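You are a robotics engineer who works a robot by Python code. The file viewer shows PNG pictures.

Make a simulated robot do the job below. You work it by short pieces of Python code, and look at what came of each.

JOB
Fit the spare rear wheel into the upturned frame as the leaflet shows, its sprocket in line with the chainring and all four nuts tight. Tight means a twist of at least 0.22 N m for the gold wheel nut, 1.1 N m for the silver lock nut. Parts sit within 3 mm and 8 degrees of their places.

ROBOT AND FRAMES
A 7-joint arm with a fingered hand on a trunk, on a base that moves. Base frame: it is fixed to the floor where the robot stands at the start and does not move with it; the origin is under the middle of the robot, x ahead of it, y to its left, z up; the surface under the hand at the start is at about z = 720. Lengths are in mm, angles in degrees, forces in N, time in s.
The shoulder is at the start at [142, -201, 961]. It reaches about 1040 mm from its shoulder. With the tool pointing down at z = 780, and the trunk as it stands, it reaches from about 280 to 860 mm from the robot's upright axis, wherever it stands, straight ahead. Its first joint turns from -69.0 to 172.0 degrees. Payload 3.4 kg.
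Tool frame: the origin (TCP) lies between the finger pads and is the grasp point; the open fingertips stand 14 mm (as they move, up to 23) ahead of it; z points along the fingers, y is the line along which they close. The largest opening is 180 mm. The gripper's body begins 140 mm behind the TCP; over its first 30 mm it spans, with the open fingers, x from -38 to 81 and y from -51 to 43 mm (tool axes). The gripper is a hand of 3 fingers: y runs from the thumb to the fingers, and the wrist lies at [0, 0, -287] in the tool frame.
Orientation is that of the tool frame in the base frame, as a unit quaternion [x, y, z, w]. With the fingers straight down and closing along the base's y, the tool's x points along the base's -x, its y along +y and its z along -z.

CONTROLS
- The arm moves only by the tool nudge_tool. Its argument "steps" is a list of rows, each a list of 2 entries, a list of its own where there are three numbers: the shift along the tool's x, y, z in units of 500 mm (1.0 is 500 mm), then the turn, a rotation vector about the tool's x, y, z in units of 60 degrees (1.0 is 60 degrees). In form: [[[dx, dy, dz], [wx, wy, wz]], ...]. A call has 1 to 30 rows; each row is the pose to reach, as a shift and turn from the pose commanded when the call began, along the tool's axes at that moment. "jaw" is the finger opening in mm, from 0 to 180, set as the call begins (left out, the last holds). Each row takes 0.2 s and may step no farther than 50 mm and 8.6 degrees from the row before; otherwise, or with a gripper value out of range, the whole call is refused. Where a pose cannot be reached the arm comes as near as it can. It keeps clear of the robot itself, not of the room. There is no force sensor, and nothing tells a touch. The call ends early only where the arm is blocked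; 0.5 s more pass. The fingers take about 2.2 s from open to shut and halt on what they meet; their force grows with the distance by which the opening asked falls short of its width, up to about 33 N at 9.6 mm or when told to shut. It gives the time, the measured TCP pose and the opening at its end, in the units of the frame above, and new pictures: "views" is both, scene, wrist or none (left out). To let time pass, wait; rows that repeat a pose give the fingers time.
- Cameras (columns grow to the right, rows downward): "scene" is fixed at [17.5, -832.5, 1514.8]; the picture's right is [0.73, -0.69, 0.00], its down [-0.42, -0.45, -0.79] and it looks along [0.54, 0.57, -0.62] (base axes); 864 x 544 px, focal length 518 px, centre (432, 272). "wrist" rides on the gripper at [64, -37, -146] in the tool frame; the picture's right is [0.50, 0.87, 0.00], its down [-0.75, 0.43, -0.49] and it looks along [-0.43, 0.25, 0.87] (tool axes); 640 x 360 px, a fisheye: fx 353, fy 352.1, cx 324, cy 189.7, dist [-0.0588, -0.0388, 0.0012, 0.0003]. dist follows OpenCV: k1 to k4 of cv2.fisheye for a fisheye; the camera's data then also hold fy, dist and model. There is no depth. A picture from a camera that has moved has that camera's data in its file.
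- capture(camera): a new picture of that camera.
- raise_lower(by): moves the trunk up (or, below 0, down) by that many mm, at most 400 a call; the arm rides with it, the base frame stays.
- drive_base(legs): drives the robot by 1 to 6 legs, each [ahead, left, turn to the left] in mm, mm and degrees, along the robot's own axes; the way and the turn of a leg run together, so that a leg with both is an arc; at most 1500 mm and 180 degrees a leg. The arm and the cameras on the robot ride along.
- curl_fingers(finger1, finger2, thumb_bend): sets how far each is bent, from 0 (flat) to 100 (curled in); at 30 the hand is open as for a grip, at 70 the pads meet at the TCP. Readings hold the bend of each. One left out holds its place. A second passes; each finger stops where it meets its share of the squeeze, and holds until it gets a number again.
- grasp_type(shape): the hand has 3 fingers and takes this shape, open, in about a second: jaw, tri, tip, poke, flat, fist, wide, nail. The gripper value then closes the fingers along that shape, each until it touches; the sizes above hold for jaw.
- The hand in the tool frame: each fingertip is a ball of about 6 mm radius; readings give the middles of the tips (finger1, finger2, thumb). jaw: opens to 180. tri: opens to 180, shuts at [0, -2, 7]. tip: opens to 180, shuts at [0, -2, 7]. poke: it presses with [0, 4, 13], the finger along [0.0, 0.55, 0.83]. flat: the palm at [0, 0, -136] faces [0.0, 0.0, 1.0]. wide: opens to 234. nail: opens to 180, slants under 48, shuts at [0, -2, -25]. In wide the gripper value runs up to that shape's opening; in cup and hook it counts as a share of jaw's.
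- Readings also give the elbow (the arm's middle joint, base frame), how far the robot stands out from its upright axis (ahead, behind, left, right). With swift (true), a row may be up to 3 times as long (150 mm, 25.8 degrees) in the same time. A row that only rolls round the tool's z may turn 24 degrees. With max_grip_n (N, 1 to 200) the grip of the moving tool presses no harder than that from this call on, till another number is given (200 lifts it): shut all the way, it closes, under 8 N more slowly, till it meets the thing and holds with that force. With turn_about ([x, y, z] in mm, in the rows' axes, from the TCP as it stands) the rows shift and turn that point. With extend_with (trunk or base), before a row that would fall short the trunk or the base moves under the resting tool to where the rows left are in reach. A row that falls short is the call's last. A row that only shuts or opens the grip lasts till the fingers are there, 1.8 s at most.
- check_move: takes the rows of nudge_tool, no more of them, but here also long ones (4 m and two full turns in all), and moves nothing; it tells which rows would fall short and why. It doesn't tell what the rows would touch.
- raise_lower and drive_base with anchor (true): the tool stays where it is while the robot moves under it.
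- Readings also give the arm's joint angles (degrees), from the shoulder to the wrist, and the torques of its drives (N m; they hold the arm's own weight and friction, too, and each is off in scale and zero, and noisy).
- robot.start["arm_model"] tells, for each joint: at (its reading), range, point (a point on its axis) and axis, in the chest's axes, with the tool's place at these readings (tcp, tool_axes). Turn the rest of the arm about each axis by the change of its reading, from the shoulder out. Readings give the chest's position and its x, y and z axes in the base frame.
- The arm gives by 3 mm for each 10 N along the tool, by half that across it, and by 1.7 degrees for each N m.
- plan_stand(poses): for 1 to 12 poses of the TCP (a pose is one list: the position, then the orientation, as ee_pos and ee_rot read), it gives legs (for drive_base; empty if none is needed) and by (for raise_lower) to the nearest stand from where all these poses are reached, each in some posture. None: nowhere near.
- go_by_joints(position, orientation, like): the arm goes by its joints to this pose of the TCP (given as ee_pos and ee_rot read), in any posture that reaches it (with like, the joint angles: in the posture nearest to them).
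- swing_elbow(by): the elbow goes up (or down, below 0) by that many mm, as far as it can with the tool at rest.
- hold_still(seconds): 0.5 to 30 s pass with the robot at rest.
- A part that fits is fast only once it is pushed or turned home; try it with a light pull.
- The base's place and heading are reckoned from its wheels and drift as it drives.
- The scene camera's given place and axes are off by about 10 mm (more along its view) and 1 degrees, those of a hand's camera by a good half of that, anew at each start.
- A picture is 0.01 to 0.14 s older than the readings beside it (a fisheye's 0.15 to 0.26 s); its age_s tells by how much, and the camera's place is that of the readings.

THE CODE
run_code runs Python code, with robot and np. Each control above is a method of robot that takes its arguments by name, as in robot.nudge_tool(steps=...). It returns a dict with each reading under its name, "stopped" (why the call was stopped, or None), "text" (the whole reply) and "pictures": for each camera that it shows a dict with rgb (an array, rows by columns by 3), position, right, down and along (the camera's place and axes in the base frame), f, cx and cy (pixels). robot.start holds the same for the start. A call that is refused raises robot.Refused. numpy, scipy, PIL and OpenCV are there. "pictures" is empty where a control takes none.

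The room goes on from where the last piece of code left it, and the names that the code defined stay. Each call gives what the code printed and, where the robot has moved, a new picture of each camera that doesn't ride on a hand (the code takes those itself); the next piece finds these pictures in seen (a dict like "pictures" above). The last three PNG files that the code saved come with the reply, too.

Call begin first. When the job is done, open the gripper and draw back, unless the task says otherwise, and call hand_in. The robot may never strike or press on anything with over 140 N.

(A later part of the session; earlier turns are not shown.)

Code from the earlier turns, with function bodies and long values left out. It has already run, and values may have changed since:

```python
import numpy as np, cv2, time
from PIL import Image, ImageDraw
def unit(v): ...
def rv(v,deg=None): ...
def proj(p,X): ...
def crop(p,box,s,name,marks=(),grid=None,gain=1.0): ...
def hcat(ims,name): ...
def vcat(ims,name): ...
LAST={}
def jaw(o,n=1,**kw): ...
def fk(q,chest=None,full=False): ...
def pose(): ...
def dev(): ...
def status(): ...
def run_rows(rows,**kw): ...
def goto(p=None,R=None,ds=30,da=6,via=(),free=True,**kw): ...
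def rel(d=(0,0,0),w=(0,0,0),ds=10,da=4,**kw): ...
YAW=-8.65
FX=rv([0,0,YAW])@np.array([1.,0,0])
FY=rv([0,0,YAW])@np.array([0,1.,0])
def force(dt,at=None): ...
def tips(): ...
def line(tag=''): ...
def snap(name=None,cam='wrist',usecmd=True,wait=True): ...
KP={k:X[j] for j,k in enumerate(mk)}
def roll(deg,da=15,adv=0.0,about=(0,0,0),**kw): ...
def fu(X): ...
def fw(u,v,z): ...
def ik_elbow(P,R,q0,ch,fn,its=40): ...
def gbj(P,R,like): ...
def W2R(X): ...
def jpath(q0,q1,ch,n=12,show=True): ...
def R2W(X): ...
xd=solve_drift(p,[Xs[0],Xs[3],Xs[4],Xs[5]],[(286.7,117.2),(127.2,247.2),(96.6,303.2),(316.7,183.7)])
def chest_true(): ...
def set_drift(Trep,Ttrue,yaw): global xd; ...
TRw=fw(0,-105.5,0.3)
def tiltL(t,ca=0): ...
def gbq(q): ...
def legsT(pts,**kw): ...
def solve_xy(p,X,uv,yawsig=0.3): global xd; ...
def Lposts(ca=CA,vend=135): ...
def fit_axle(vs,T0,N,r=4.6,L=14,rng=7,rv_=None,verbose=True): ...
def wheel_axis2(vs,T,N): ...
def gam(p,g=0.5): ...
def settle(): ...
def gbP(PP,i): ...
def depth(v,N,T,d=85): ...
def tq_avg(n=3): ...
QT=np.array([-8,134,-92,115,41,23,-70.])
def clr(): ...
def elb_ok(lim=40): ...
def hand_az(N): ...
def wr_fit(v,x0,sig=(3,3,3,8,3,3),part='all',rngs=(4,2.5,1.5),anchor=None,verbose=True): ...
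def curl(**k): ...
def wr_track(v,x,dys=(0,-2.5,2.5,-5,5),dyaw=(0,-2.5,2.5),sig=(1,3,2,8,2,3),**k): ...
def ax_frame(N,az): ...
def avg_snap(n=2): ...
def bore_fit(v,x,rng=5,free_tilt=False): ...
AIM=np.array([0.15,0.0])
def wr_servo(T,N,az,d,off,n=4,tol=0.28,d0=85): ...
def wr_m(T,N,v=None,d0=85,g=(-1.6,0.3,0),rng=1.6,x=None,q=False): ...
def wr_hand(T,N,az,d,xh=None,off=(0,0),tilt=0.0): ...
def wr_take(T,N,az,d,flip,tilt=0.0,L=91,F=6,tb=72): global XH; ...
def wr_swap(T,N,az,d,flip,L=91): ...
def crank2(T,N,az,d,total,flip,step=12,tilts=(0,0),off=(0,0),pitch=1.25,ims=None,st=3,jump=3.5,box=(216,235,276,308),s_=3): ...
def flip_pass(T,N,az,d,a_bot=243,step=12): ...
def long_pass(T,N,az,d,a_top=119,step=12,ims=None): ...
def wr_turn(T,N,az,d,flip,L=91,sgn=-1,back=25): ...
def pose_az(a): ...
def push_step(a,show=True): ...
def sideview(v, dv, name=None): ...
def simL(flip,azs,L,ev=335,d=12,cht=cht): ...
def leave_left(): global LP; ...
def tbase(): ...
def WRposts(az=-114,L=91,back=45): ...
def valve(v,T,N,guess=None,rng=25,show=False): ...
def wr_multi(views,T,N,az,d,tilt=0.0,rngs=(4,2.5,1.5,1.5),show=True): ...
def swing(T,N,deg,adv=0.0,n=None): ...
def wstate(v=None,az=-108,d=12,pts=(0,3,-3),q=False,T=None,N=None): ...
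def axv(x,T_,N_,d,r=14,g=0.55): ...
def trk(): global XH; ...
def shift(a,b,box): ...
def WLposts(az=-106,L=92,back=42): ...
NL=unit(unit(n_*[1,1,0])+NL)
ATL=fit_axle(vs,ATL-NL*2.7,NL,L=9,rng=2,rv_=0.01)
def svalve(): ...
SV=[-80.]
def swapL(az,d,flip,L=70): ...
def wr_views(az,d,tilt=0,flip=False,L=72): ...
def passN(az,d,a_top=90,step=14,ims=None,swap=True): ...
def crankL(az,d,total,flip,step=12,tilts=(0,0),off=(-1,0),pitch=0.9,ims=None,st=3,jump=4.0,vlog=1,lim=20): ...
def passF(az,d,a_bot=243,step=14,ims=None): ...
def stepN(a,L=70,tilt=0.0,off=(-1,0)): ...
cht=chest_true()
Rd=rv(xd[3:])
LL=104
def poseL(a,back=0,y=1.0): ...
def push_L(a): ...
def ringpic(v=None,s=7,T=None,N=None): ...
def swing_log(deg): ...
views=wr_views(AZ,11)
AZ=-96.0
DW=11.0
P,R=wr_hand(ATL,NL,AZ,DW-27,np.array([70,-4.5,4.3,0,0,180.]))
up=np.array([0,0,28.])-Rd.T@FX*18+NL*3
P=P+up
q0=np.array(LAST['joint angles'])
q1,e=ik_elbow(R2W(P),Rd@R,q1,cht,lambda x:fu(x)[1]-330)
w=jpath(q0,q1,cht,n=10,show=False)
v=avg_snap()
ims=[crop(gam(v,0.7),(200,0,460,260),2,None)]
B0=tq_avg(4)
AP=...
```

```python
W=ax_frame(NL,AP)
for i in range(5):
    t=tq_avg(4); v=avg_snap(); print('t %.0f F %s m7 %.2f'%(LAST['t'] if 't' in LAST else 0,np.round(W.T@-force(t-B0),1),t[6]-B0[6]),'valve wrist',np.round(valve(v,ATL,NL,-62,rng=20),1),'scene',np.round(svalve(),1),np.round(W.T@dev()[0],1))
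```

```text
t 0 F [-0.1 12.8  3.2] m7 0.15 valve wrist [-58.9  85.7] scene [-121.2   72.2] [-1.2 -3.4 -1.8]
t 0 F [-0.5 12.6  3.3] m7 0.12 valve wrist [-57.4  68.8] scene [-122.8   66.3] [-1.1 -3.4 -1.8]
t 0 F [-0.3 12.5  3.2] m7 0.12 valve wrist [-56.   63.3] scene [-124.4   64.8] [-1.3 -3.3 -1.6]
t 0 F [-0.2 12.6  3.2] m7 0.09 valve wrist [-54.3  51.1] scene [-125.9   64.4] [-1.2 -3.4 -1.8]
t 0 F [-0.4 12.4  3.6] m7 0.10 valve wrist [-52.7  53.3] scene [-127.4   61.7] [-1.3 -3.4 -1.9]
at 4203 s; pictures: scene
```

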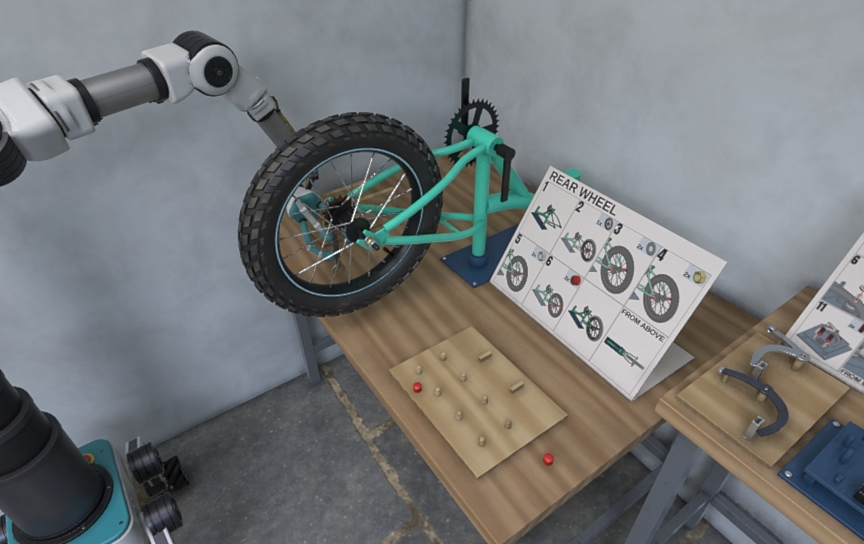

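```python
run_rows([poseL(AP+1.2),poseL(AP+2.4),poseL(AP+3.6)]); AP+=3.6; t=tq_avg(2); W=ax_frame(NL,AP); F=W.T@-force(t-B0); print(AP,np.round(F,1),'F*L %.2f +m7 %.2f'%(F[1]*LL/1000,F[1]*LL/1000+t[6]-B0[6]),elb_ok(20))
run_rows([poseL(AP-k) for k in (3,6,9,12,14)]); ATOPL=AP; AP-=14; SV[0]=-125; print(svalve()); 
jaw(62,1,max_grip_n=8); rel(NL*27,ds=6); print(svalve()); v=avg_snap(); crop(gam(v,0.7),(100,0,560,300),2,'w.png')
```

```text
-84.9 [ 0.2 15.6  4.1] F*L 1.62 +m7 1.78 43
(-126.38495936722539, 60.30519275665283)
(-124.79962883852409, 57.83062343597412)
at 4210 s; pictures: scene, w.png
```

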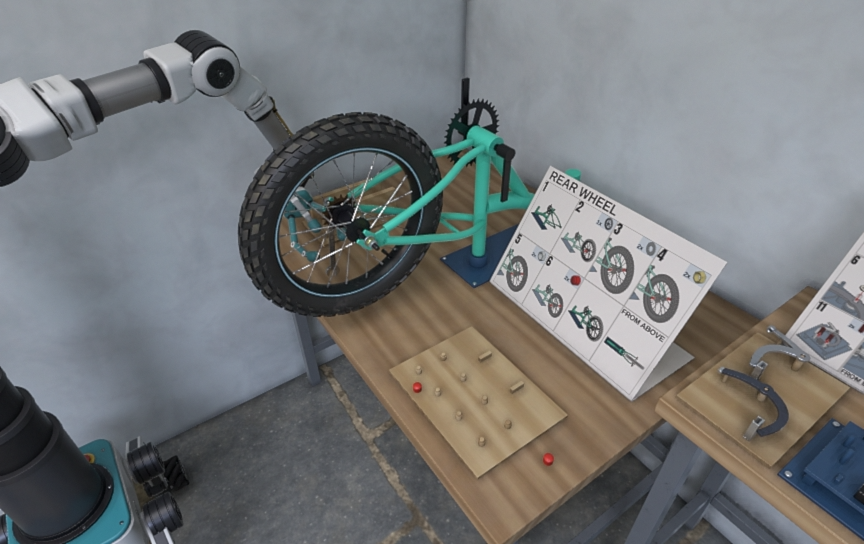

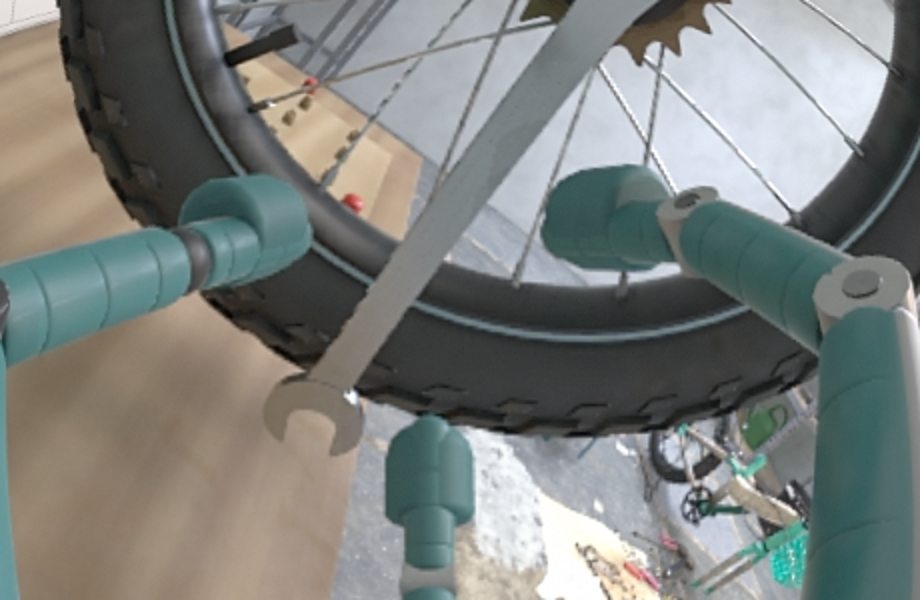

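```python
AZ=-94; DW=11.5
P,R=wr_hand(ATL,NL,AZ,DW-27,np.array([-72,-4.5,4.3,0,0,0.])); up=np.array([0,0,32.])-Rd.T@FX*18+NL*3
goto(P+up,R@rv([0,0,180]),ds=12,da=3,free=False); roll(-180,da=18); goto(P,R,ds=12,free=False); jaw(46); clr()
views=wr_views(AZ,DW)
res=[wr_multi(views,ATL,NL,a_,d_,0,show=False) for a_,d_ in ((-97,11.5),(-95,12),(-93.5,12.5),(-92,12))]
hcat([ringpic(views[0]),ringpic(views[2]),crop(gam(views[0],0.7),(200,0,460,310),1.5,None)],'w.png'); print(svalve())
```

```text
{'palm': (54, 'stand'), 'cam': (85, 'stand'), 'fing': (47, 'wheel'), 'upper': (182, 'wall'), 'elbow': (139, 'wall'), 'fore': (53, 'stand'), 'wrist': (49, 'stand')} elbow [-131.  312.  255.]
multi: off [-1.5 -0.8] d 11.1 az -96.0 tilt -0.4 roll -5.1 res 0.22 depth at 91: 10.4
multi: off [-1.3 -0.9] d 10.9 az -95.8 tilt -0.1 roll -5.5 res 0.24 depth at 91: 10.7
multi: off [ 0.9 -1.6] d 8.8 az -94.1 tilt 0.5 roll -3.7 res 0.13 depth at 91: 9.6
multi: off [ 2.8 -1.7] d 6.8 az -91.5 tilt 2.1 roll -5.3 res 0.09 depth at 91: 10.1
(-124.80834660460535, 55.55366191864014)
at 4224 s; pictures: scene, w.png
```

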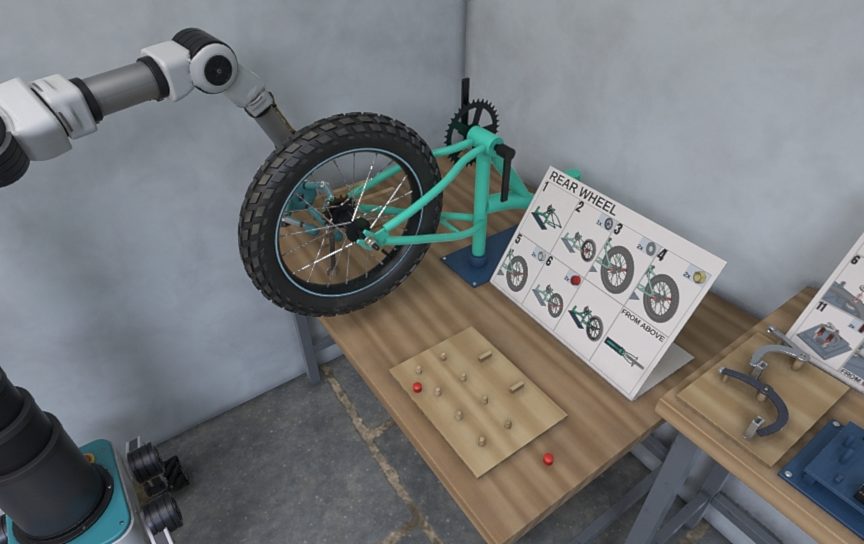

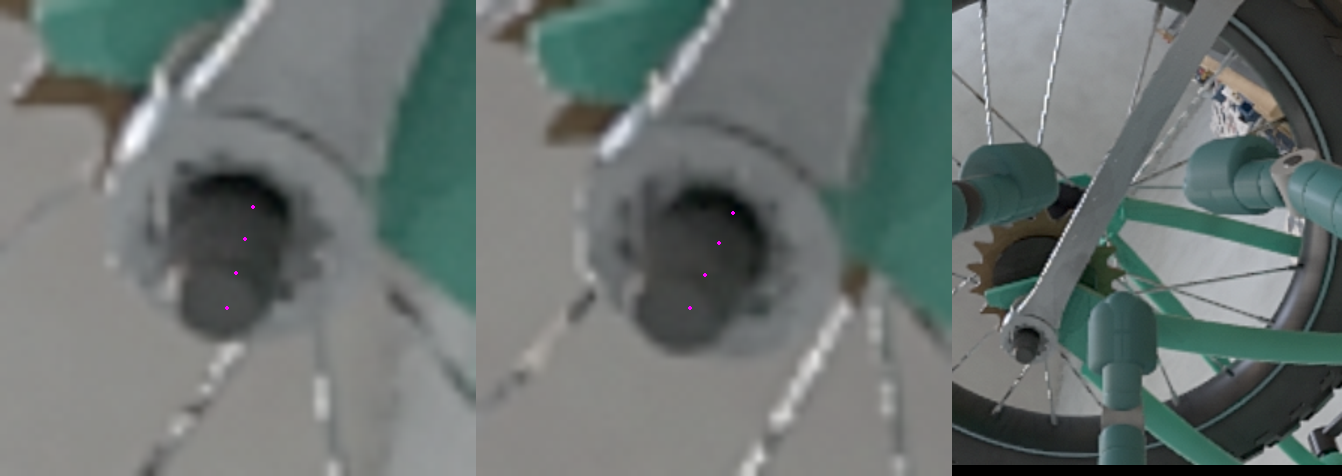

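```python
AZ=-96.6; DW=10.8; B0=tq_avg(2)
wr_take(ATL,NL,AZ,DW,False,tilt=-0.2,L=91,F=6,tb=71.5); print(elb_ok(22))
swing(ATL,NL,-5); rel([0,0,0],max_grip_n=9); curl(thumb_bend=73); swing(ATL,NL,-3.5); line()
tp=tips(); ymid=(tp[:2,1].mean()+tp[2,1])/2; v=avg_snap(); x,uv=wr_track(v,np.array([-92,0.5,4.5,0,0,1.5]),dys=(0,-2,2),dyaw=(0,)); print(ymid,hand_az(NL),'F',np.round(ax_frame(NL,AZ-8).T@-force(tq_avg(2)-B0),1))
hcat([ringpic(v),crop(gam(v,0.7),(180,0,460,310),1.5,None,marks=list(uv[::3]))],'w.png')
```

```text
cmd [ 471.27 -118.82  879.01] dev [-1.47  0.92  0.09] tq [ 5.09 14.52  0.78 -5.33 -0.7   0.35  0.02] tips [ 18.7  13.    7.8 -19.6  11.7   7.7   0.4  -8.3   7.8] o 14.1
36
 cmd [ 458.34 -115.71  881.29] dev [ 0.36 -0.49  0.21] tq [ 5.05 14.8   0.38 -3.94 -0.13  0.9   0.08] tips [ 19.3  17.8   7.9 -18.4  14.1   8.5  -0.2  -4.3   7.1] o 13.9
wrench ring [-92.98  -1.39   6.53] roll,pitch,yaw [-6.6  1.   3.4] res 0.3 at x=0: [0.04 4.5  8.41] L 93.2
5.824999999999999 -105.10008778114216 F [-0.2 -0.3  1.2]
at 4235 s; pictures: scene, w.png
```

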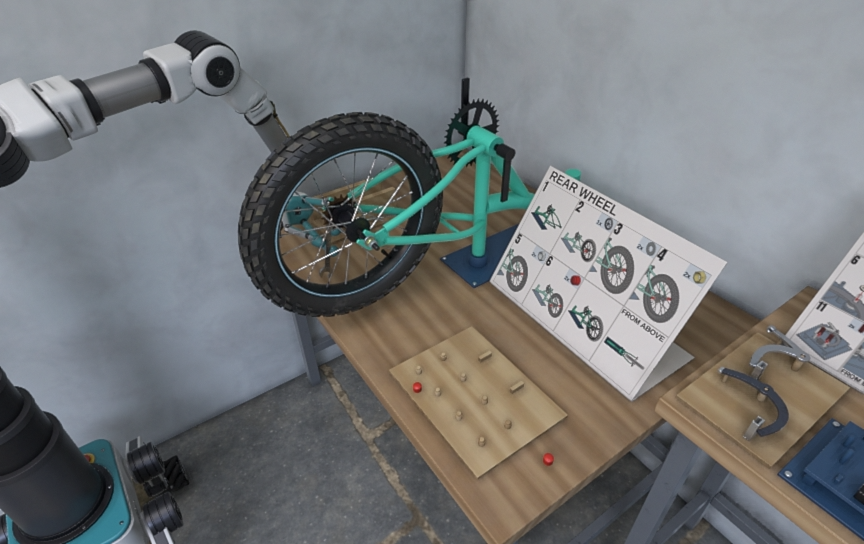

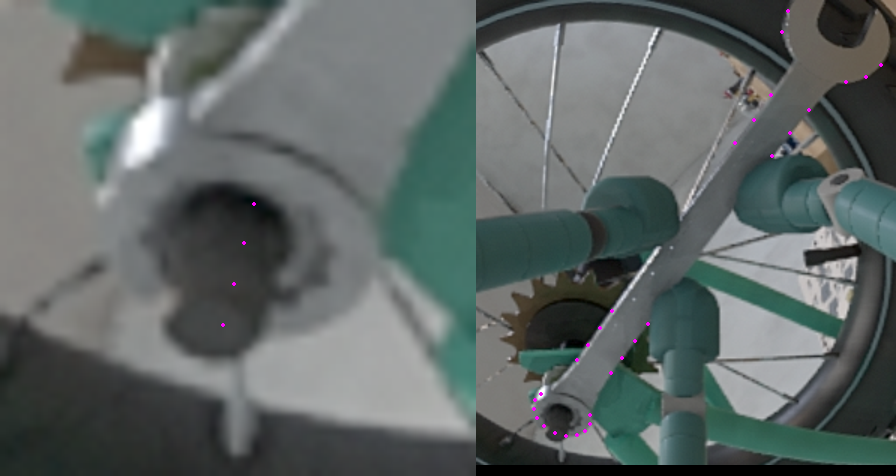

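```python
swing(ATL,NL,-1.5); P,R=pose(); goto(P,R@rv([0,0,3.4]),da=1.5,free=False)
P,R=pose(); run_rows([(P+NL*k,R) for k in (1,2.5,4.5,7,9)]); im=ringpic(); v=avg_snap(); x,uv=wr_track(v,np.array([-92.8,4.5,6.5,0,1,0]),dys=(0,-2,2),dyaw=(0,)); line()
hcat([im,crop(gam(v,0.7),(180,0,460,310),1.5,None,marks=list(uv[::3]))],'w.png')
```

```text
wrench ring [-92.78   3.74   8.4 ] roll,pitch,yaw [-14.1  -0.1   1. ] res 0.44 at x=0: [-0.02  6.14 11.99] L 92.8
 cmd [ 458.21 -106.42  881.89] dev [-0.81 -0.38 -0.69] tq [ 5.59 14.57  0.47 -3.89  0.01  0.96  0.08] tips [ 19.3  17.8   7.9 -19.7  15.4   7.4  -0.2  -4.3   7.1] o 13.8
at 4238 s; pictures: scene, w.png
```

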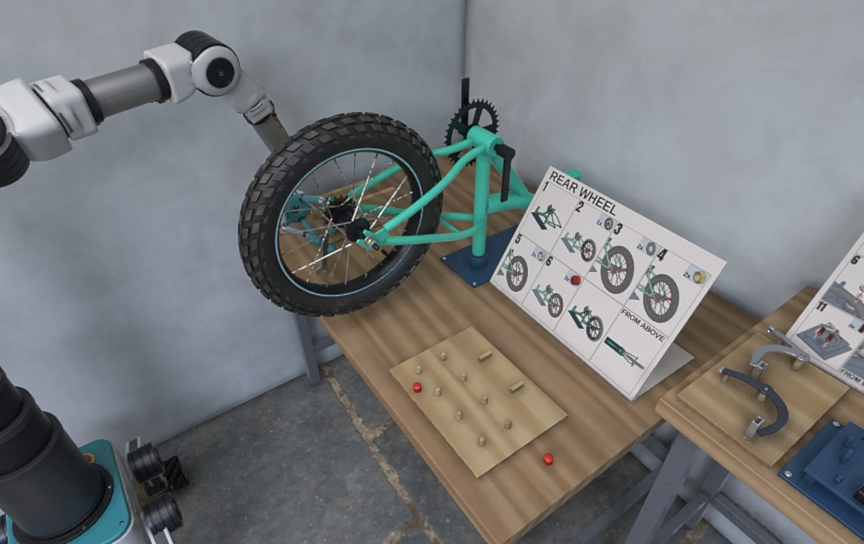

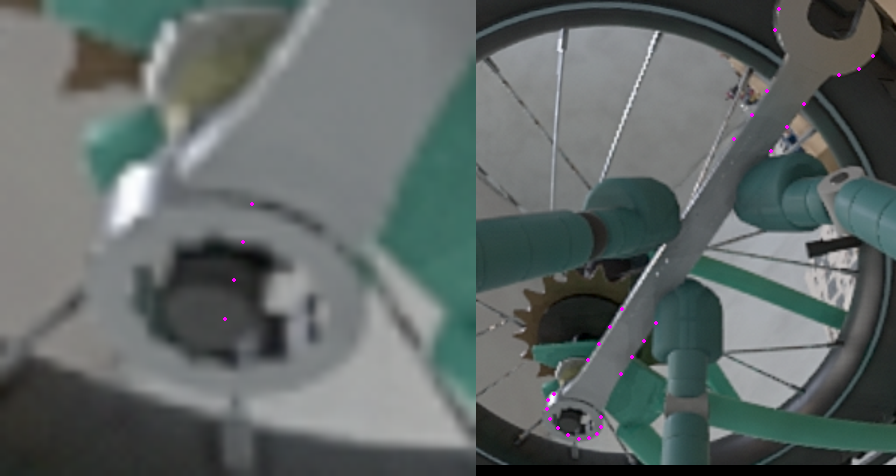

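```python
P,R=pose(); run_rows([(P+NL*k,R) for k in (2,5,9,14,20,25)])
def stackview(v,T,N,s=16):
    """view of the stack with the axle upright; returns image and camera azimuth"""
    c=T-N*20; d=v['position']-c; F0=ax_frame(N,0); caz=np.degrees(np.arctan2(d@F0[:,1],d@F0[:,0])); W=ax_frame(N,caz); n=unit(d); ex=W[:,1]; ey=np.cross(n,ex); ey*=np.sign(ey@N)
    gx,gy=np.meshgrid(np.arange(-13,13,1/s),np.arange(-16,18,1/s)); X=c+gx[...,None]*ex+gy[...,None]*ey
    uvv=proj(v,X.reshape(-1,3)).reshape(*gx.shape,2).astype(np.float32); im=Image.fromarray(cv2.remap(gam(v,0.55)['rgb'],uvv[...,0],uvv[...,1],cv2.INTER_CUBIC)); ImageDraw.Draw(im).text((4,4),'cam %.0f'%caz,fill=(255,255,0)); return im
ims=[]; LV=[]
for az in (-118,-135):
    W=ax_frame(NL,az); goto(ATL+NL*33-W@np.array([-74,-24,0]),W,ds=10,da=6,free=False); elb_ok(25); v=avg_snap(4); LV.append(v); ims.append(stackview(v,ATL,NL))
for az in (-120,-100):
    W=ax_frame(NL,az); goto(ATL+NL*33-W@np.array([-25,52,0]),W,ds=12,da=6,free=False); print(elb_ok(25)); v=avg_snap(4); LV.append(v); ims.append(stackview(v,ATL,NL))
hcat(ims,'w.png'); line(); print(svalve())
```

```text
73
73
 cmd [434.86 -69.75 954.01] dev [-0.66 -0.45  0.39] tq [ 7.95 16.92 -0.63 -3.79  0.05  0.93  0.03] tips [ 19.3  17.8   7.9 -19.7  15.4   7.4  -0.2  -4.3   7.1] o 13.7
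(-124.2346449063136, 67.12500095367432)
at 4248 s; pictures: scene, w.png
```

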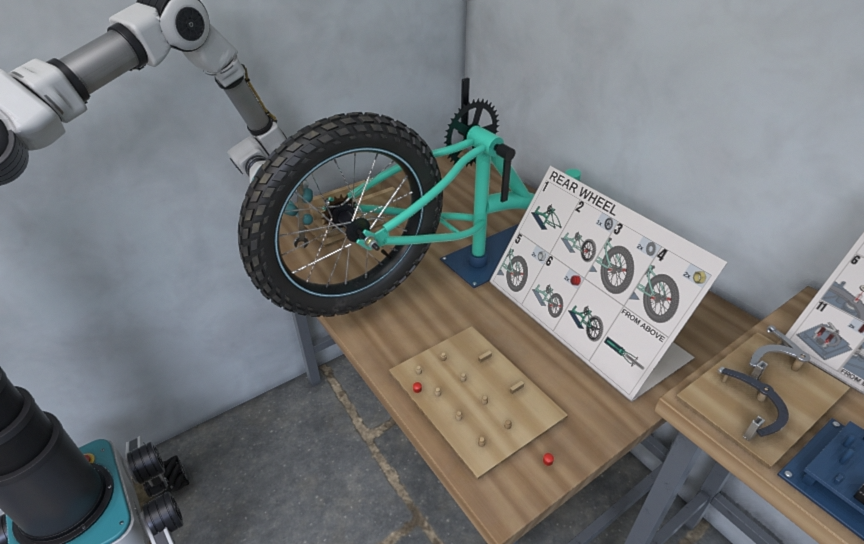

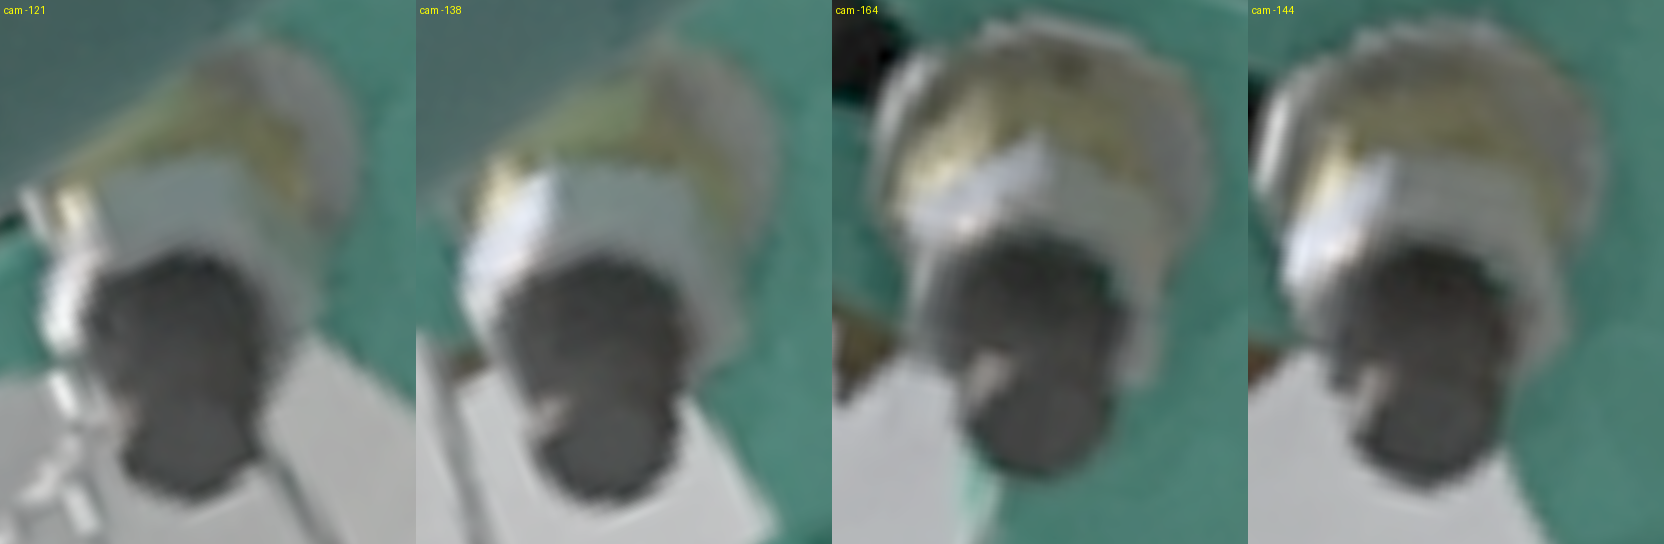

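```python
LSTATE=dict(silver=16,gold=58,valve=-124.5)
LPW=Lposts(ca=-125,vend=147); cht=chest_true()
goto(LPW[3][1],pose()[1],ds=12,free=False)
for i in (3,2,1): gbP(LPW,i)
q=np.array(LAST['joint angles']); qa,e=ik_elbow(fw(-10,232,835-969.6),tiltL(90,-125),LPW[0][0],cht,lambda x:fu(x)[1]-275)
for q0,q1 in ((q,qa),(qa,QT)):
    w=jpath(q0,q1,cht,n=8,show=False); print(np.round(q1),{k:(round(v[0]),v[1]) for k,v in w.items() if v[0]<90})
    for t in np.linspace(0,1,5)[1:]:
        P_,R_=fk(q0+(q1-q0)*t,cht)[:2]; print('    tcp',np.round(fu(P_)),'ring',np.round(fu(P_+R_@[-105,0,10])),'end',np.round(fu(P_+R_@[100,0,10])))
XH=np.array([-92.8,4.5,7.5,0,1,0.5]); v=avg_snap(); x,uv=wr_track(v,XH,dys=(0,-2,2),dyaw=(0,)); crop(gam(v,0.7),(180,0,460,310),2,'w.png',marks=list(uv[::3]))
```

```text
t 4252.8 pos [491.7 -73.  969.8] z [-0.23 -0.97 -0.  ] y [ 0.08 -0.02  1.  ] dev [0.94 0.65 0.6 ] [ 0.14 -0.04  0.13] open 13.7 q [-34.2, 115.5, -42.8, 76.6, -75.8, 104.8, -34.9] elbow [391.2, 142.6, 1287.5]
t 4254.3 pos [482.5 -52.5 923.5] z [-0.19 -0.8  -0.57] y [-0.05 -0.57  0.82] dev [ 2.1   0.13 -1.1 ] [-0.27 -0.12  0.1 ] open 13.7 q [-13.5, 129.7, -65.5, 91.8, -57.5, 71.5, -40.2] elbow [343.9, 122.3, 1394.4]
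t 4256.0 pos [484.9 -12.1 864.5] z [-0.1  -0.4  -0.91] y [-0.13 -0.91  0.41] dev [-0.01  0.48 -0.1 ] [ 0.02  0.05 -0.03] open 13.7 q [-9.1, 136.5, -83.2, 103.4, -25.2, 37.2, -68.1] elbow [314.5, 110.7, 1438.2]
[  -9.  135.  -94.  115.   39.   27. -133.] {'palm': (84, 'wheel'), 'fing': (81, 'stand')}
    tcp [ -39.  225. -120.] ring [-143.  213. -120.] end [  60.  231. -139.]
    tcp [ -39.  241. -129.] ring [-144.  229. -128.] end [  59.  249. -149.]
    tcp [ -28.  244. -133.] ring [-133.  233. -137.] end [  71.  253. -150.]
    tcp [ -10.  232. -135.] ring [-115.  223. -145.] end [  90.  241. -145.]
[ -8. 134. -92. 115.  41.  23. -70.] {'palm': (84, 'wheel'), 'fing': (46, 'stand')}
    tcp [  -9.  237. -138.] ring [-112.  256. -149.] end [  89.  218. -148.]
    tcp [  -8.  241. -142.] ring [-101.  289. -152.] end [  82.  196. -151.]
    tcp [  -6.  246. -145.] ring [ -84.  317. -155.] end [  67.  178. -155.]
    tcp [  -5.  251. -148.] ring [ -60.  340. -158.] end [  47.  166. -159.]
wrench ring [-93.65   6.48   9.23] roll,pitch,yaw [ 8.   2.7 -0.6] res 0.29 at x=0: [0.16 5.03 8.33] L 93.8
at 4256 s; pictures: scene, w.png
```

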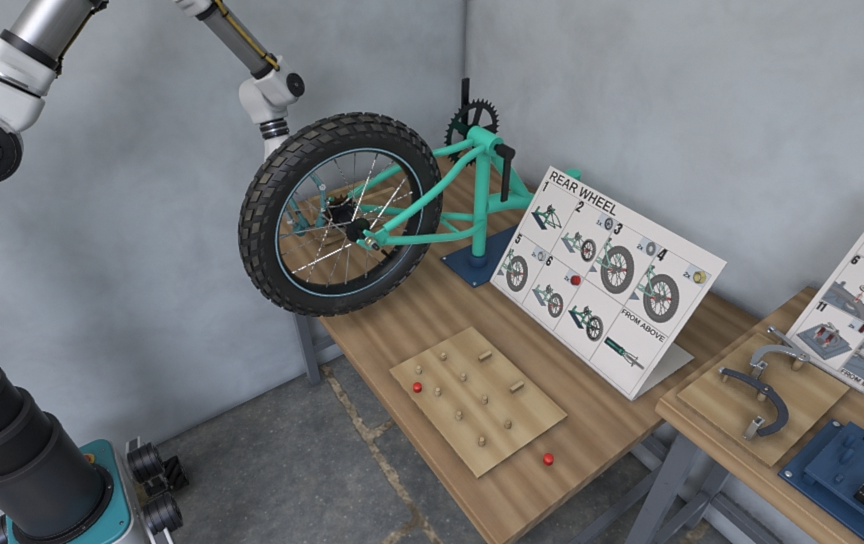

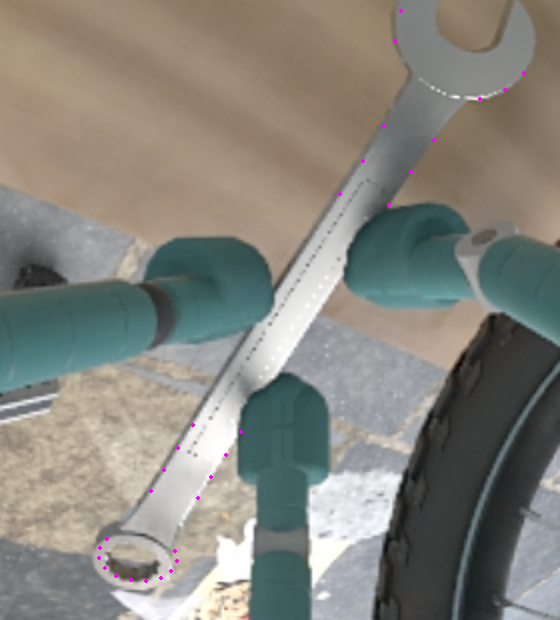

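```python
XH=x.copy(); gbq(qa); gbq(QT); XD_L=xd.copy()
r=legsT([(-1085,tbase()[1]),(-1085,-388),(-728,-388)]); print(r['stopped']); settle(); line()
p=snap(); crop(p,(0,0,640,360),2,'w.png',marks=[proj(p,W2R(KP[k])) for k in ('bc1','bc2','bc3','peg','capA','capB')]); print({k:np.round(proj(p,W2R(KP[k])),1) for k in ('bc1','bc2','bc3','peg','capA','capB')})
```

```text
t 4258.6 pos [502.   11.2 836.4] z [ 0. -0. -1.] y [-0.15 -0.99  0.  ] dev [-0.15 -0.31 -0.05] [-0.07  0.03 -0.05] open 13.6 q [-5.4, 135.6, -96.0, 114.9, 34.8, 25.2, -130.1] elbow [312.2, 87.0, 1435.8]
t 4260.7 pos [509.4  27.6 824.2] z [ 0.03  0.02 -1.  ] y [-0.95 -0.31 -0.03] dev [ 0.3  -0.17 -0.14] [ 0.16  0.06 -0.13] open 13.6 q [-5.0, 134.5, -93.7, 115.6, 38.2, 22.0, -68.4] elbow [316.1, 82.2, 1427.6]
base [-364.8, -429.9, 77.4] None
true base [-748.4 -399.8   82.3]
None
settle dev [ 0.51 -0.72 -0.92]
 cmd [ 333.77 -516.22  835.81] dev [-0.17 -0.78  0.09] tq [ 1.63 19.17 -1.94 -5.35  0.68 -0.07  0.06] tips [ 18.9  16.4   8.  -19.8  15.5   8.   -0.2  -4.3   7.1] o 13.6
{'bc1': array([463.1,  11.9]), 'bc2': array([68.7,  3.2]), 'bc3': array([164.9, 171.6]), 'peg': array([302.3,  18.2]), 'capA': array([ 431.1, -115.8]), 'capB': array([211.5, 114.4])}
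at 4271 s; pictures: scene, w.png
```

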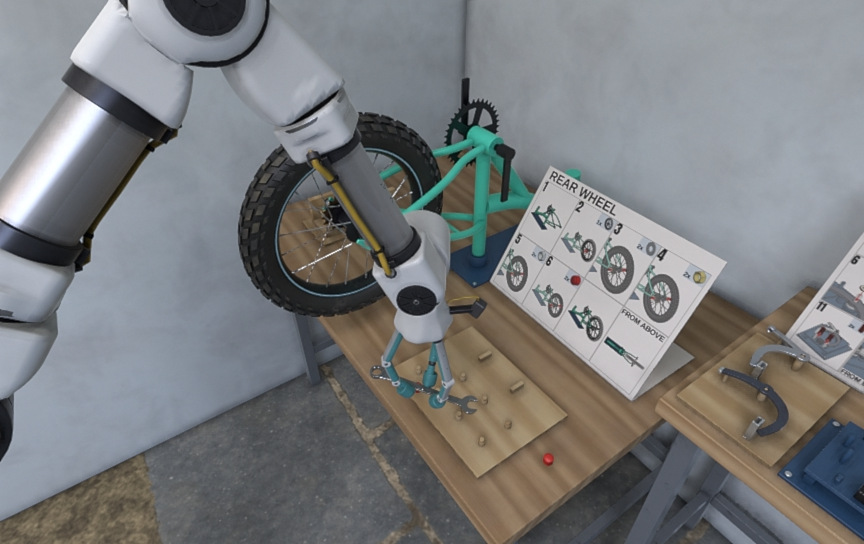

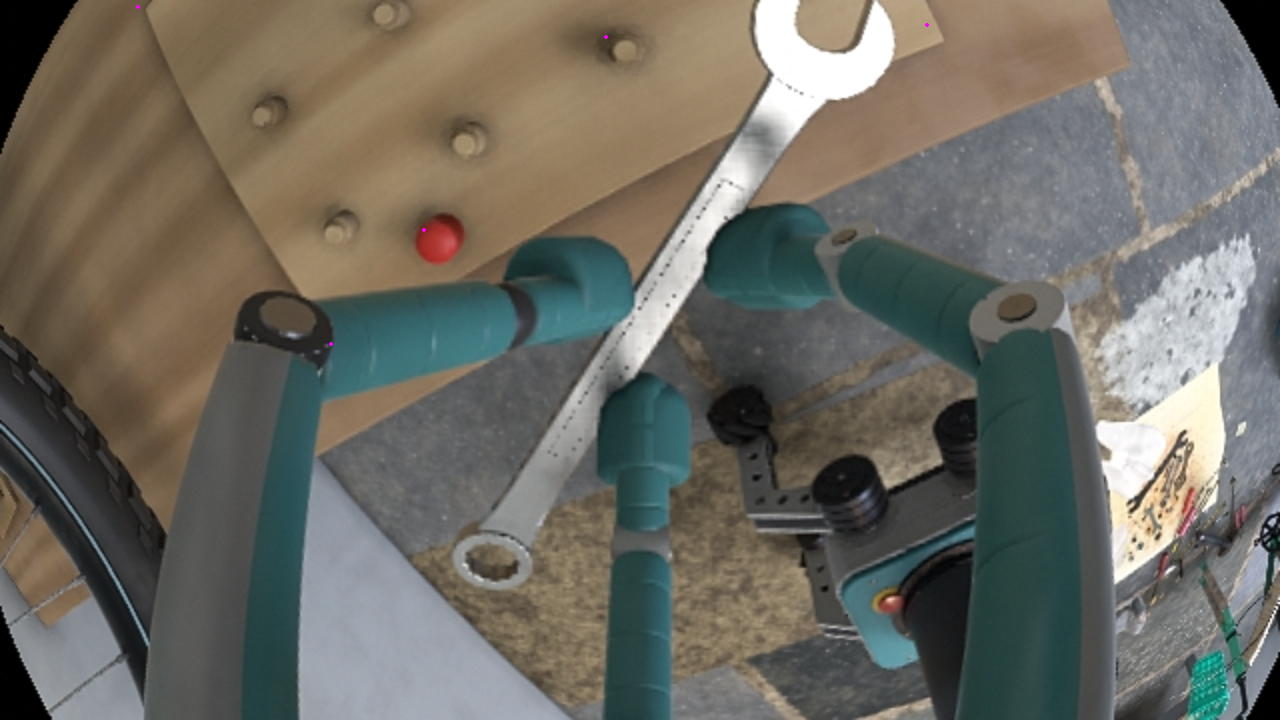

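```python
solve_xy(p,[KP[k] for k in ('bc1','bc2','peg','capB')],[(471.5,20.5),(73,4),(311.5,25.3),(219.7,119.3)],yawsig=1); print(tbase())
r=legsT([(-725,-392)]); settle()
cht=chest_true(); WP=WRposts(-114); q=np.array(LAST['joint angles'])
for i in range(4):
    w=jpath(q,WP[i][0],cht,n=6,show=False); print(i,np.round(WP[i][0]),np.round(fu(R2W(WP[i][1]))),{k:(round(v[0]),v[1]) for k,v in w.items() if v[0]<100}); q=WP[i][0]
p=snap(); crop(p,(0,0,640,360),2,'w.png',marks=[proj(p,W2R(KP[k])) for k in ('bc1','bc2','bc3','peg','capA','capB')])
```

```text
drift [11.26 94.94  0.14  0.   -0.01  5.32] res [0.5 0.4 1.  0.5]
[-740.5  -401.95]
base [-344.6, -422.1, 77.5] None
true base [-719.4 -389.3   82.7]
settle dev [-2.43 -1.01  2.86]
0 [  7. 128. -94.  96.   0.  33. -25.] [  25. -290. -140.] {}
1 [  11.  128. -105.  105.   54.   42.  -79.] [  25. -255. -120.] {}
2 [  19.  118. -115.   99.   73.   70.  -97.] [  30. -205.  -98.] {'fing': (97, 'table')}
3 [  51.  102. -141.   85.   83.   95. -101.] [  37. -150.  -83.] {'cam': (96, 'table'), 'fing': (60, 'table')}
at 4277 s; pictures: scene, w.png
```

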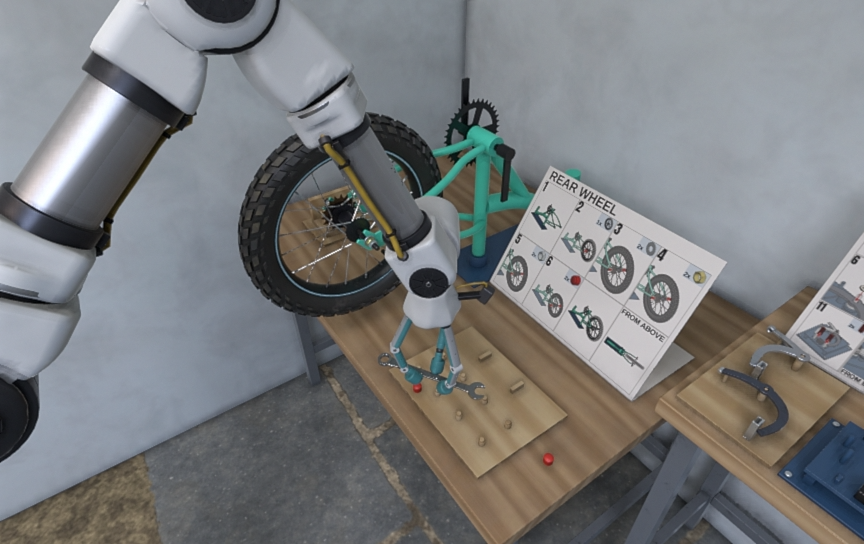

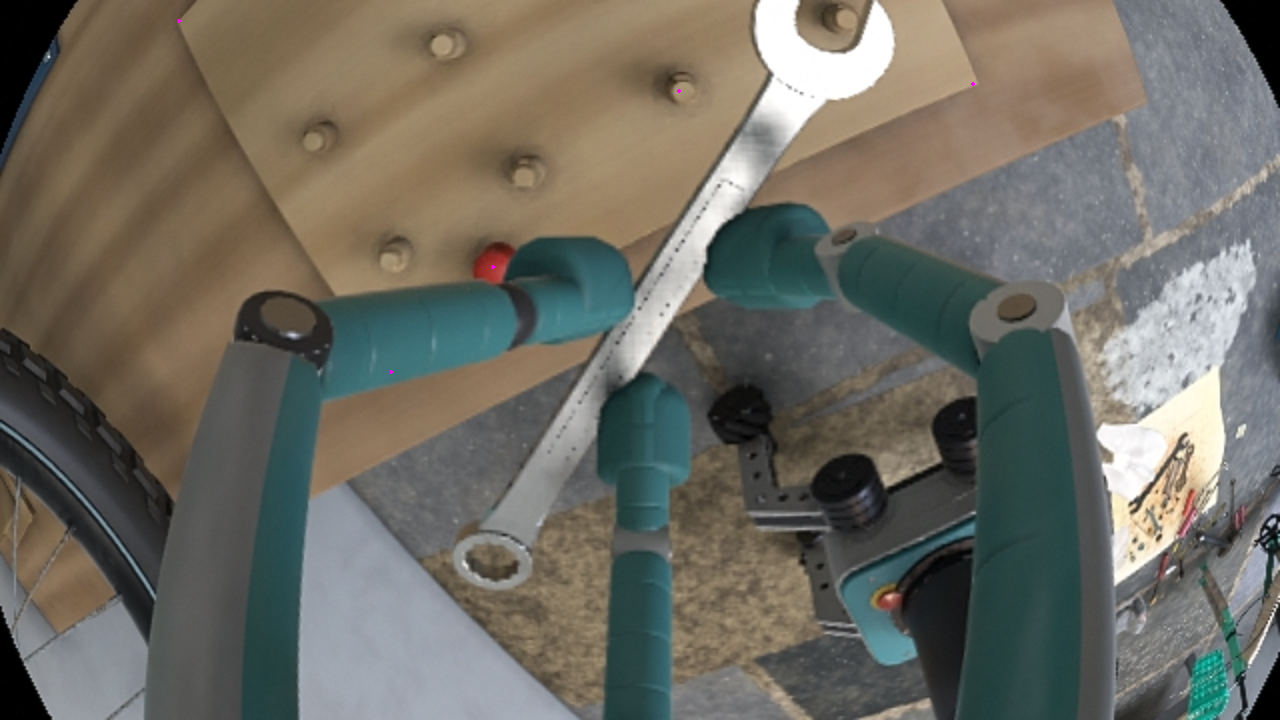

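```python
W=ax_frame(-FY,-114); Pe=TRw+W[:,0]*91-FY*45; q3,e=ik_elbow(Pe,W,np.array([30,105,-120,90,83,95,-101.]),cht,lambda x:fu(x)[1]+385); print(np.round(q3)); WP[3]=(q3,WP[3][1],WP[3][2])
for i in range(4): gbP(WP,i)
ATR=W2R(TRw); NR=unit(-(rv(xd[3:]).T@FY)); ims=[]; RV=[]; vs=[]
for az in (-120,-100,-75):
    W=ax_frame(NR,az); goto(ATR+NR*33-W@np.array([-25,52,0]),W,ds=12,da=6,free=False); print(elb_ok(25)); v=avg_snap(4); RV.append(v)
for az in (-60,-10,-114):
    W=ax_frame(NR,az); goto(ATR+NR*36-W@np.array([22,-20,0]),W,ds=12,da=8,free=False); vs.append(avg_snap(3))
T1=fit_axle(vs,ATR,NR,L=9,rng=5,rv_=3); n_,yw=wheel_axis2(vs,T1,NR); de=[round(depth(v,n_,T1)-85-((T1-v['P'])@v['R'][:,2]),1) for v in vs]; print(YAW-yw,xd,de)
NR=unit(unit(n_*[1,1,0])+NR); ATR=fit_axle(vs,T1-NR*np.mean(de),NR,L=9,rng=2,rv_=0.01)
vcat([hcat([stackview(v,ATR,NR,14) for v in RV],None),hcat([axv(v,ATR,NR,14) for v in vs],None)],'w.png'); print([np.round(valve(v,ATR,NR,-124),1) for v in RV+vs])
```

```text
[  43.  101. -136.   85.   85.   98. -102.]
t 4279.6 pos [ 406.1 -505.6  829.3] z [-0. -0. -1.] y [-0.98 -0.17  0.  ] dev [ 1.31  0.46 -0.57] [-0.01  0.15 -0.05] open 13.6 q [8.5, 129.0, -94.7, 96.0, -1.0, 32.6, -24.6] elbow [167.5, -512.0, 1405.5]
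t 4281.4 pos [ 412.8 -472.7  849.6] z [ 0.11  0.45 -0.88] y [-0.97 -0.13 -0.19] dev [-0.45 -0.6  -0.27] [-0.21 -0.02  0.07] open 13.7 q [13.2, 129.3, -106.1, 105.3, 52.5, 40.9, -78.8] elbow [162.2, -538.3, 1399.1]
t 4282.8 pos [ 431.2 -426.   872.2] z [ 0.21  0.82 -0.53] y [-0.94  0.02 -0.34] dev [ 1.03 -1.21  0.33] [ 0.21  0.04 -0.23] open 13.6 q [20.8, 118.9, -116.6, 100.1, 72.6, 69.2, -97.2] elbow [191.9, -559.7, 1339.1]
t 4284.4 pos [ 449.8 -375.   886.3] z [0.24 0.97 0.  ] y [-0.89  0.22 -0.41] dev [-0.34 -1.41 -0.34] [0.01 0.04 0.11] open 13.7 q [38.1, 101.1, -132.4, 86.5, 85.7, 99.4, -102.3] elbow [225.5, -551.0, 1214.2]
188
168
150
axle tip [ 424.73 -322.44  969.57] moved [-0.14 -1.49 -0.2 ] score 7.01
axis yaw -13.82 pitch -0.14 dist 86.8 res 0.94
5.169893530424579 [11.26 94.94  0.14  0.   -0.01  5.32] [np.float64(1.2), np.float64(2.2), np.float64(1.7)]
axle tip [ 425.34 -320.82  969.97] moved [0.2 0.  0.4] score 6.95
[array([-123.8,   44.1]), array([ nan, -2.8]), array([-124.8,   29.8]), array([ nan, -99.]), array([-123.4,   64.3]), array([ nan, -99.])]
at 4299 s; pictures: scene, w.png
```

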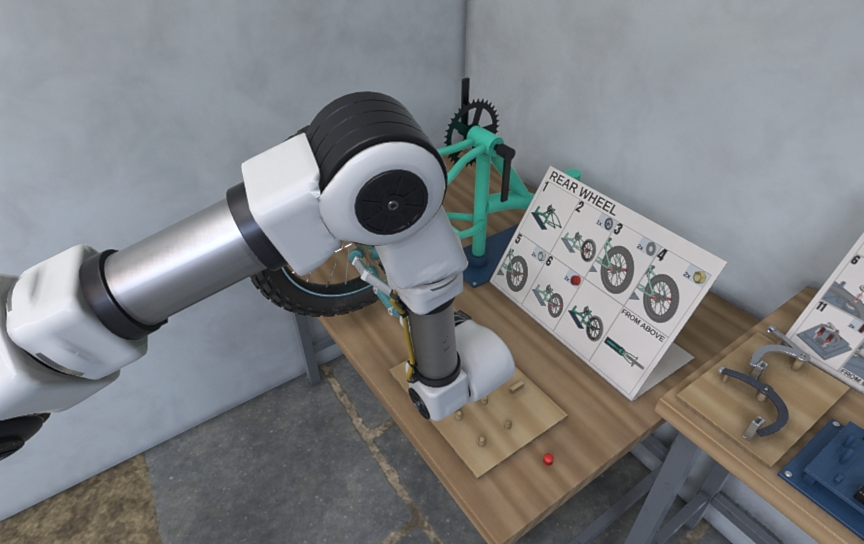

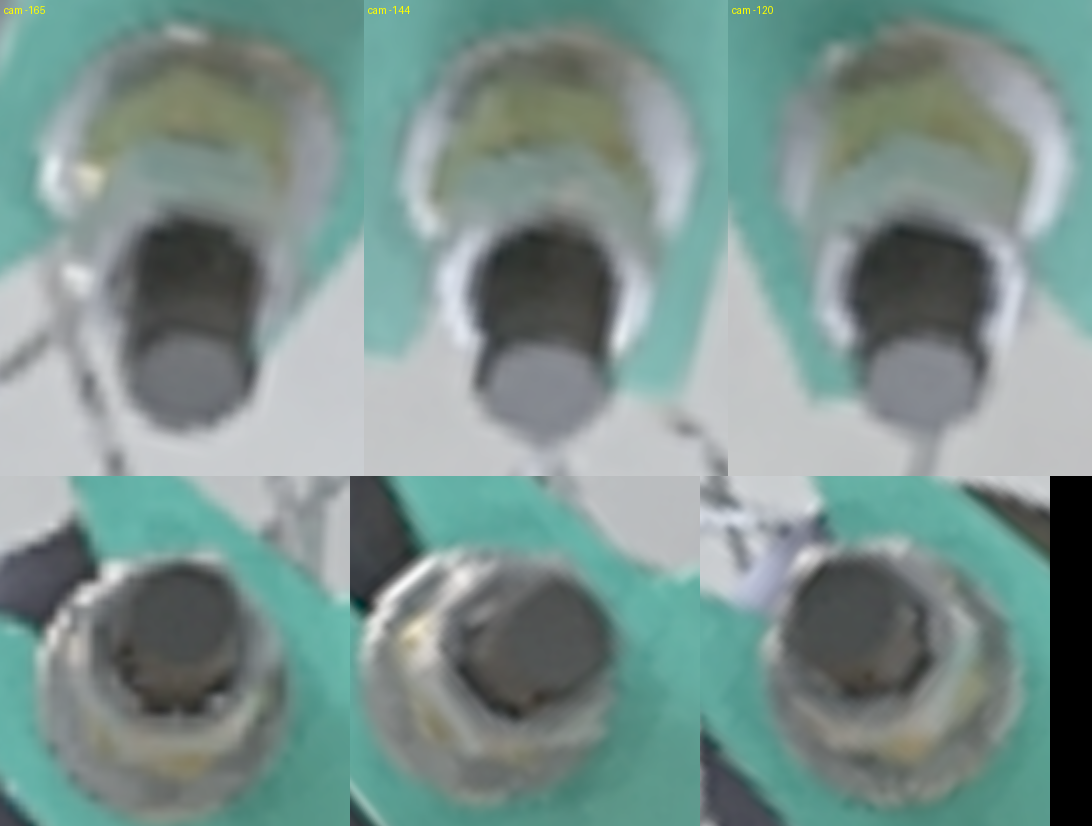

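```python
set_drift(ATR,TRw,5.25)
AZ=-131; XH=np.array([-93.2,5,7.5,2,1.5,0.3])
goto(*wr_hand(ATR,NR,AZ,-26,XH,off=(-1.8,0.4)),ds=12,free=False); clr(); status()
v=avg_snap(4); x,uv=wr_track(v,XH,dys=(0,-2,2),dyaw=(0,)); x2,uv2=wr_fit(v,XH,sig=(1,3,3,6,3,2),anchor=(np.array([93,0,3.5]),np.array([0,5.4,7.6]),(3,0.6,0.7)))
xb,s1,uvb=bore_fit(v,x2,rng=3,free_tilt=True); print(np.round(xb,1),s1)
hcat([crop(gam(v,0.7),(180,0,460,310),2.5,None,marks=list(uv2[::3])),crop(gam(v,0.7),(215,200,295,310),7,None,marks=list(uvb))],'w.png')
```

```text
xd [11.27 94.72 -0.07  0.    0.    5.25]
{'palm': (137, 'table'), 'cam': (138, 'table'), 'fing': (71, 'wheel'), 'upper': (307, 'wheel'), 'elbow': (262, 'wheel'), 'fore': (135, 'table'), 'wrist': (118, 'table')} elbow [-139. -381.  242.]
t 4301.7 pos [ 480.8 -365.8  904. ] z [ 0.2   0.98 -0.  ] y [-0.73  0.15 -0.66] dev [ 0.72  0.36 -0.34] [ 0.07 -0.14 -0.23] open 13.6 q [42.7, 101.0, -133.8, 79.0, 83.5, 97.6, -113.0] elbow [224.0, -554.9, 1211.9]
wrench ring [-93.38   5.05   5.77] roll,pitch,yaw [ 1.3  1.  -0.2] res 0.3 at x=0: [0.06 4.7  7.56] L 93.4
wrench ring [-93.34   5.06   5.76] roll,pitch,yaw [ 1.4  0.9 -0.1] res 0.3 at x=0: [0.06 4.77 7.78] L 93.4
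[-93.3   5.1   6.1   2.3   0.9   2.8] 2.1003754138946533
at 4302 s; pictures: scene, w.png
```

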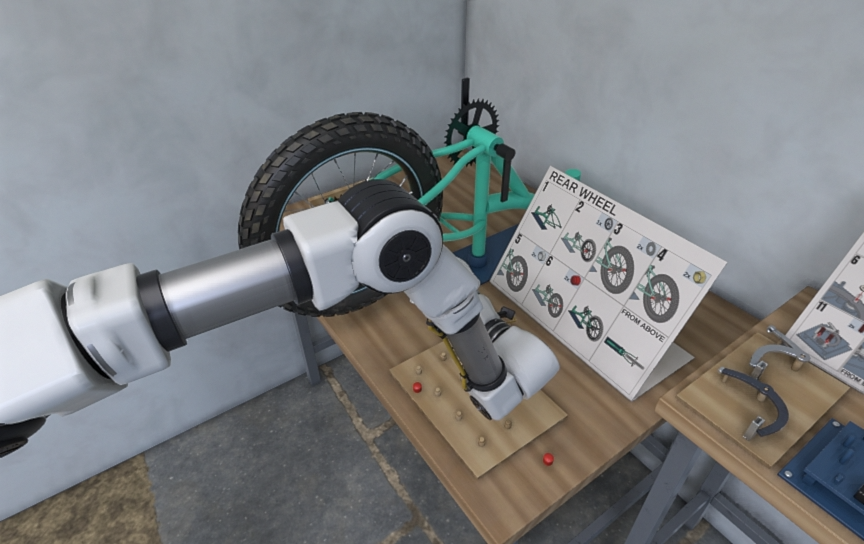

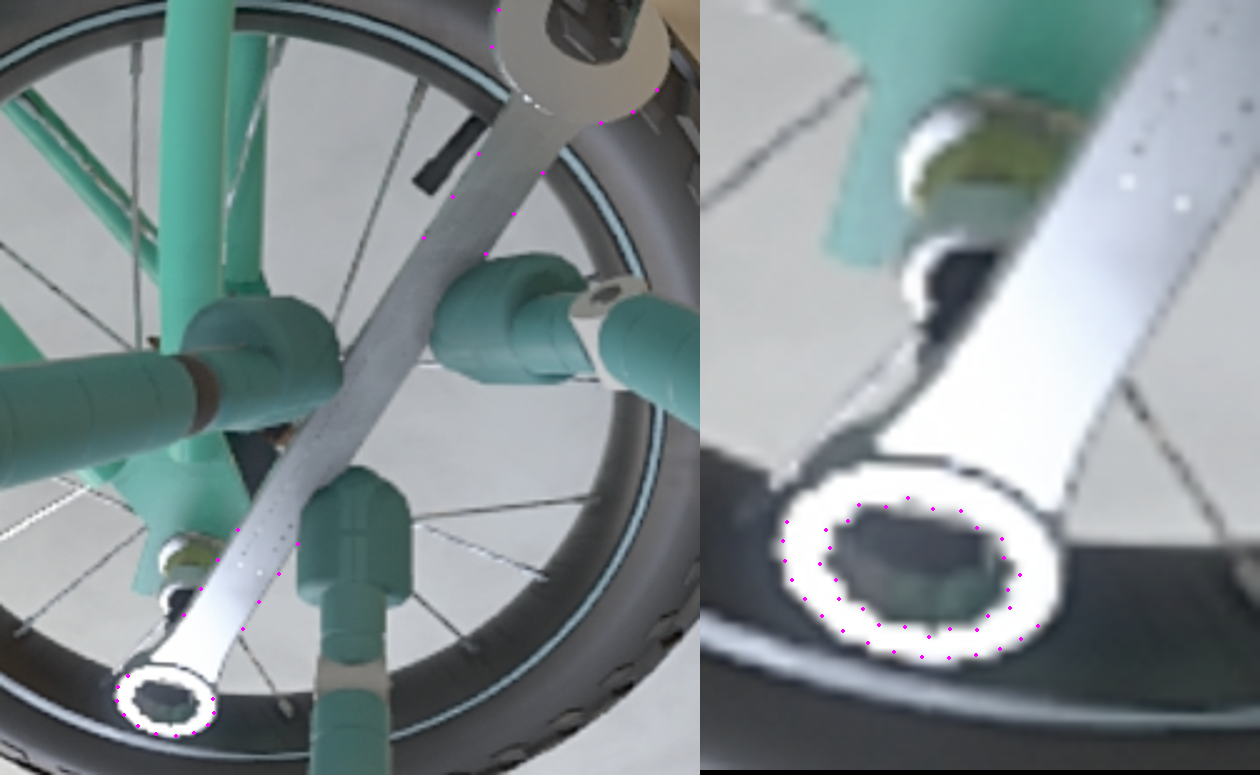

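```python
XH=np.array([-93.3,5.1,6.0,1.8,0.9,0.0]); OFF=np.array([-1.6,-0.2])
run_rows([wr_hand(ATR,NR,AZ,d,off=OFF) for d in (-20,-15,-11,-8,-5,-3,-1,0.5)]); e,x,im1,v=wr_m(ATR,NR,rng=2.4)
OFF=OFF+np.clip((e[:2]-AIM)*0.8,-1.5,1.5); OFF=wr_servo(ATR,NR,AZ,1.0,OFF,n=3); print(OFF); e,x,im2,v=wr_m(ATR,NR)
hcat([im1,im2,crop(gam(v,0.6),(226,250,278,308),8,None)],'w.png')
```

```text
ring y,z [5.08 6.18] tip in ring [-0.11  1.33 -1.56] by pose [1.3 0.4] sc 1.95 8.5
ring y,z [5.11 6.24] tip in ring [-0.18 -0.14 -1.91] by pose [ 1.8 -1.2] sc 1.96 9.3
ring y,z [5.12 6.25] tip in ring [-0.56  0.75 -2.02] by pose [ 1.1 -0.2] sc 1.95 8.5
ring y,z [5.13 6.25] tip in ring [ 0.54 -0.57 -1.76] by pose [ 2.2 -1.1] sc 1.95 8.9
[-2.32  0.91]
ring y,z [5.16 6.25] tip in ring [ 0.53 -0.59 -1.76] by pose [ 2.2 -1.1] sc 1.93 9.0
at 4309 s; pictures: scene, w.png
```

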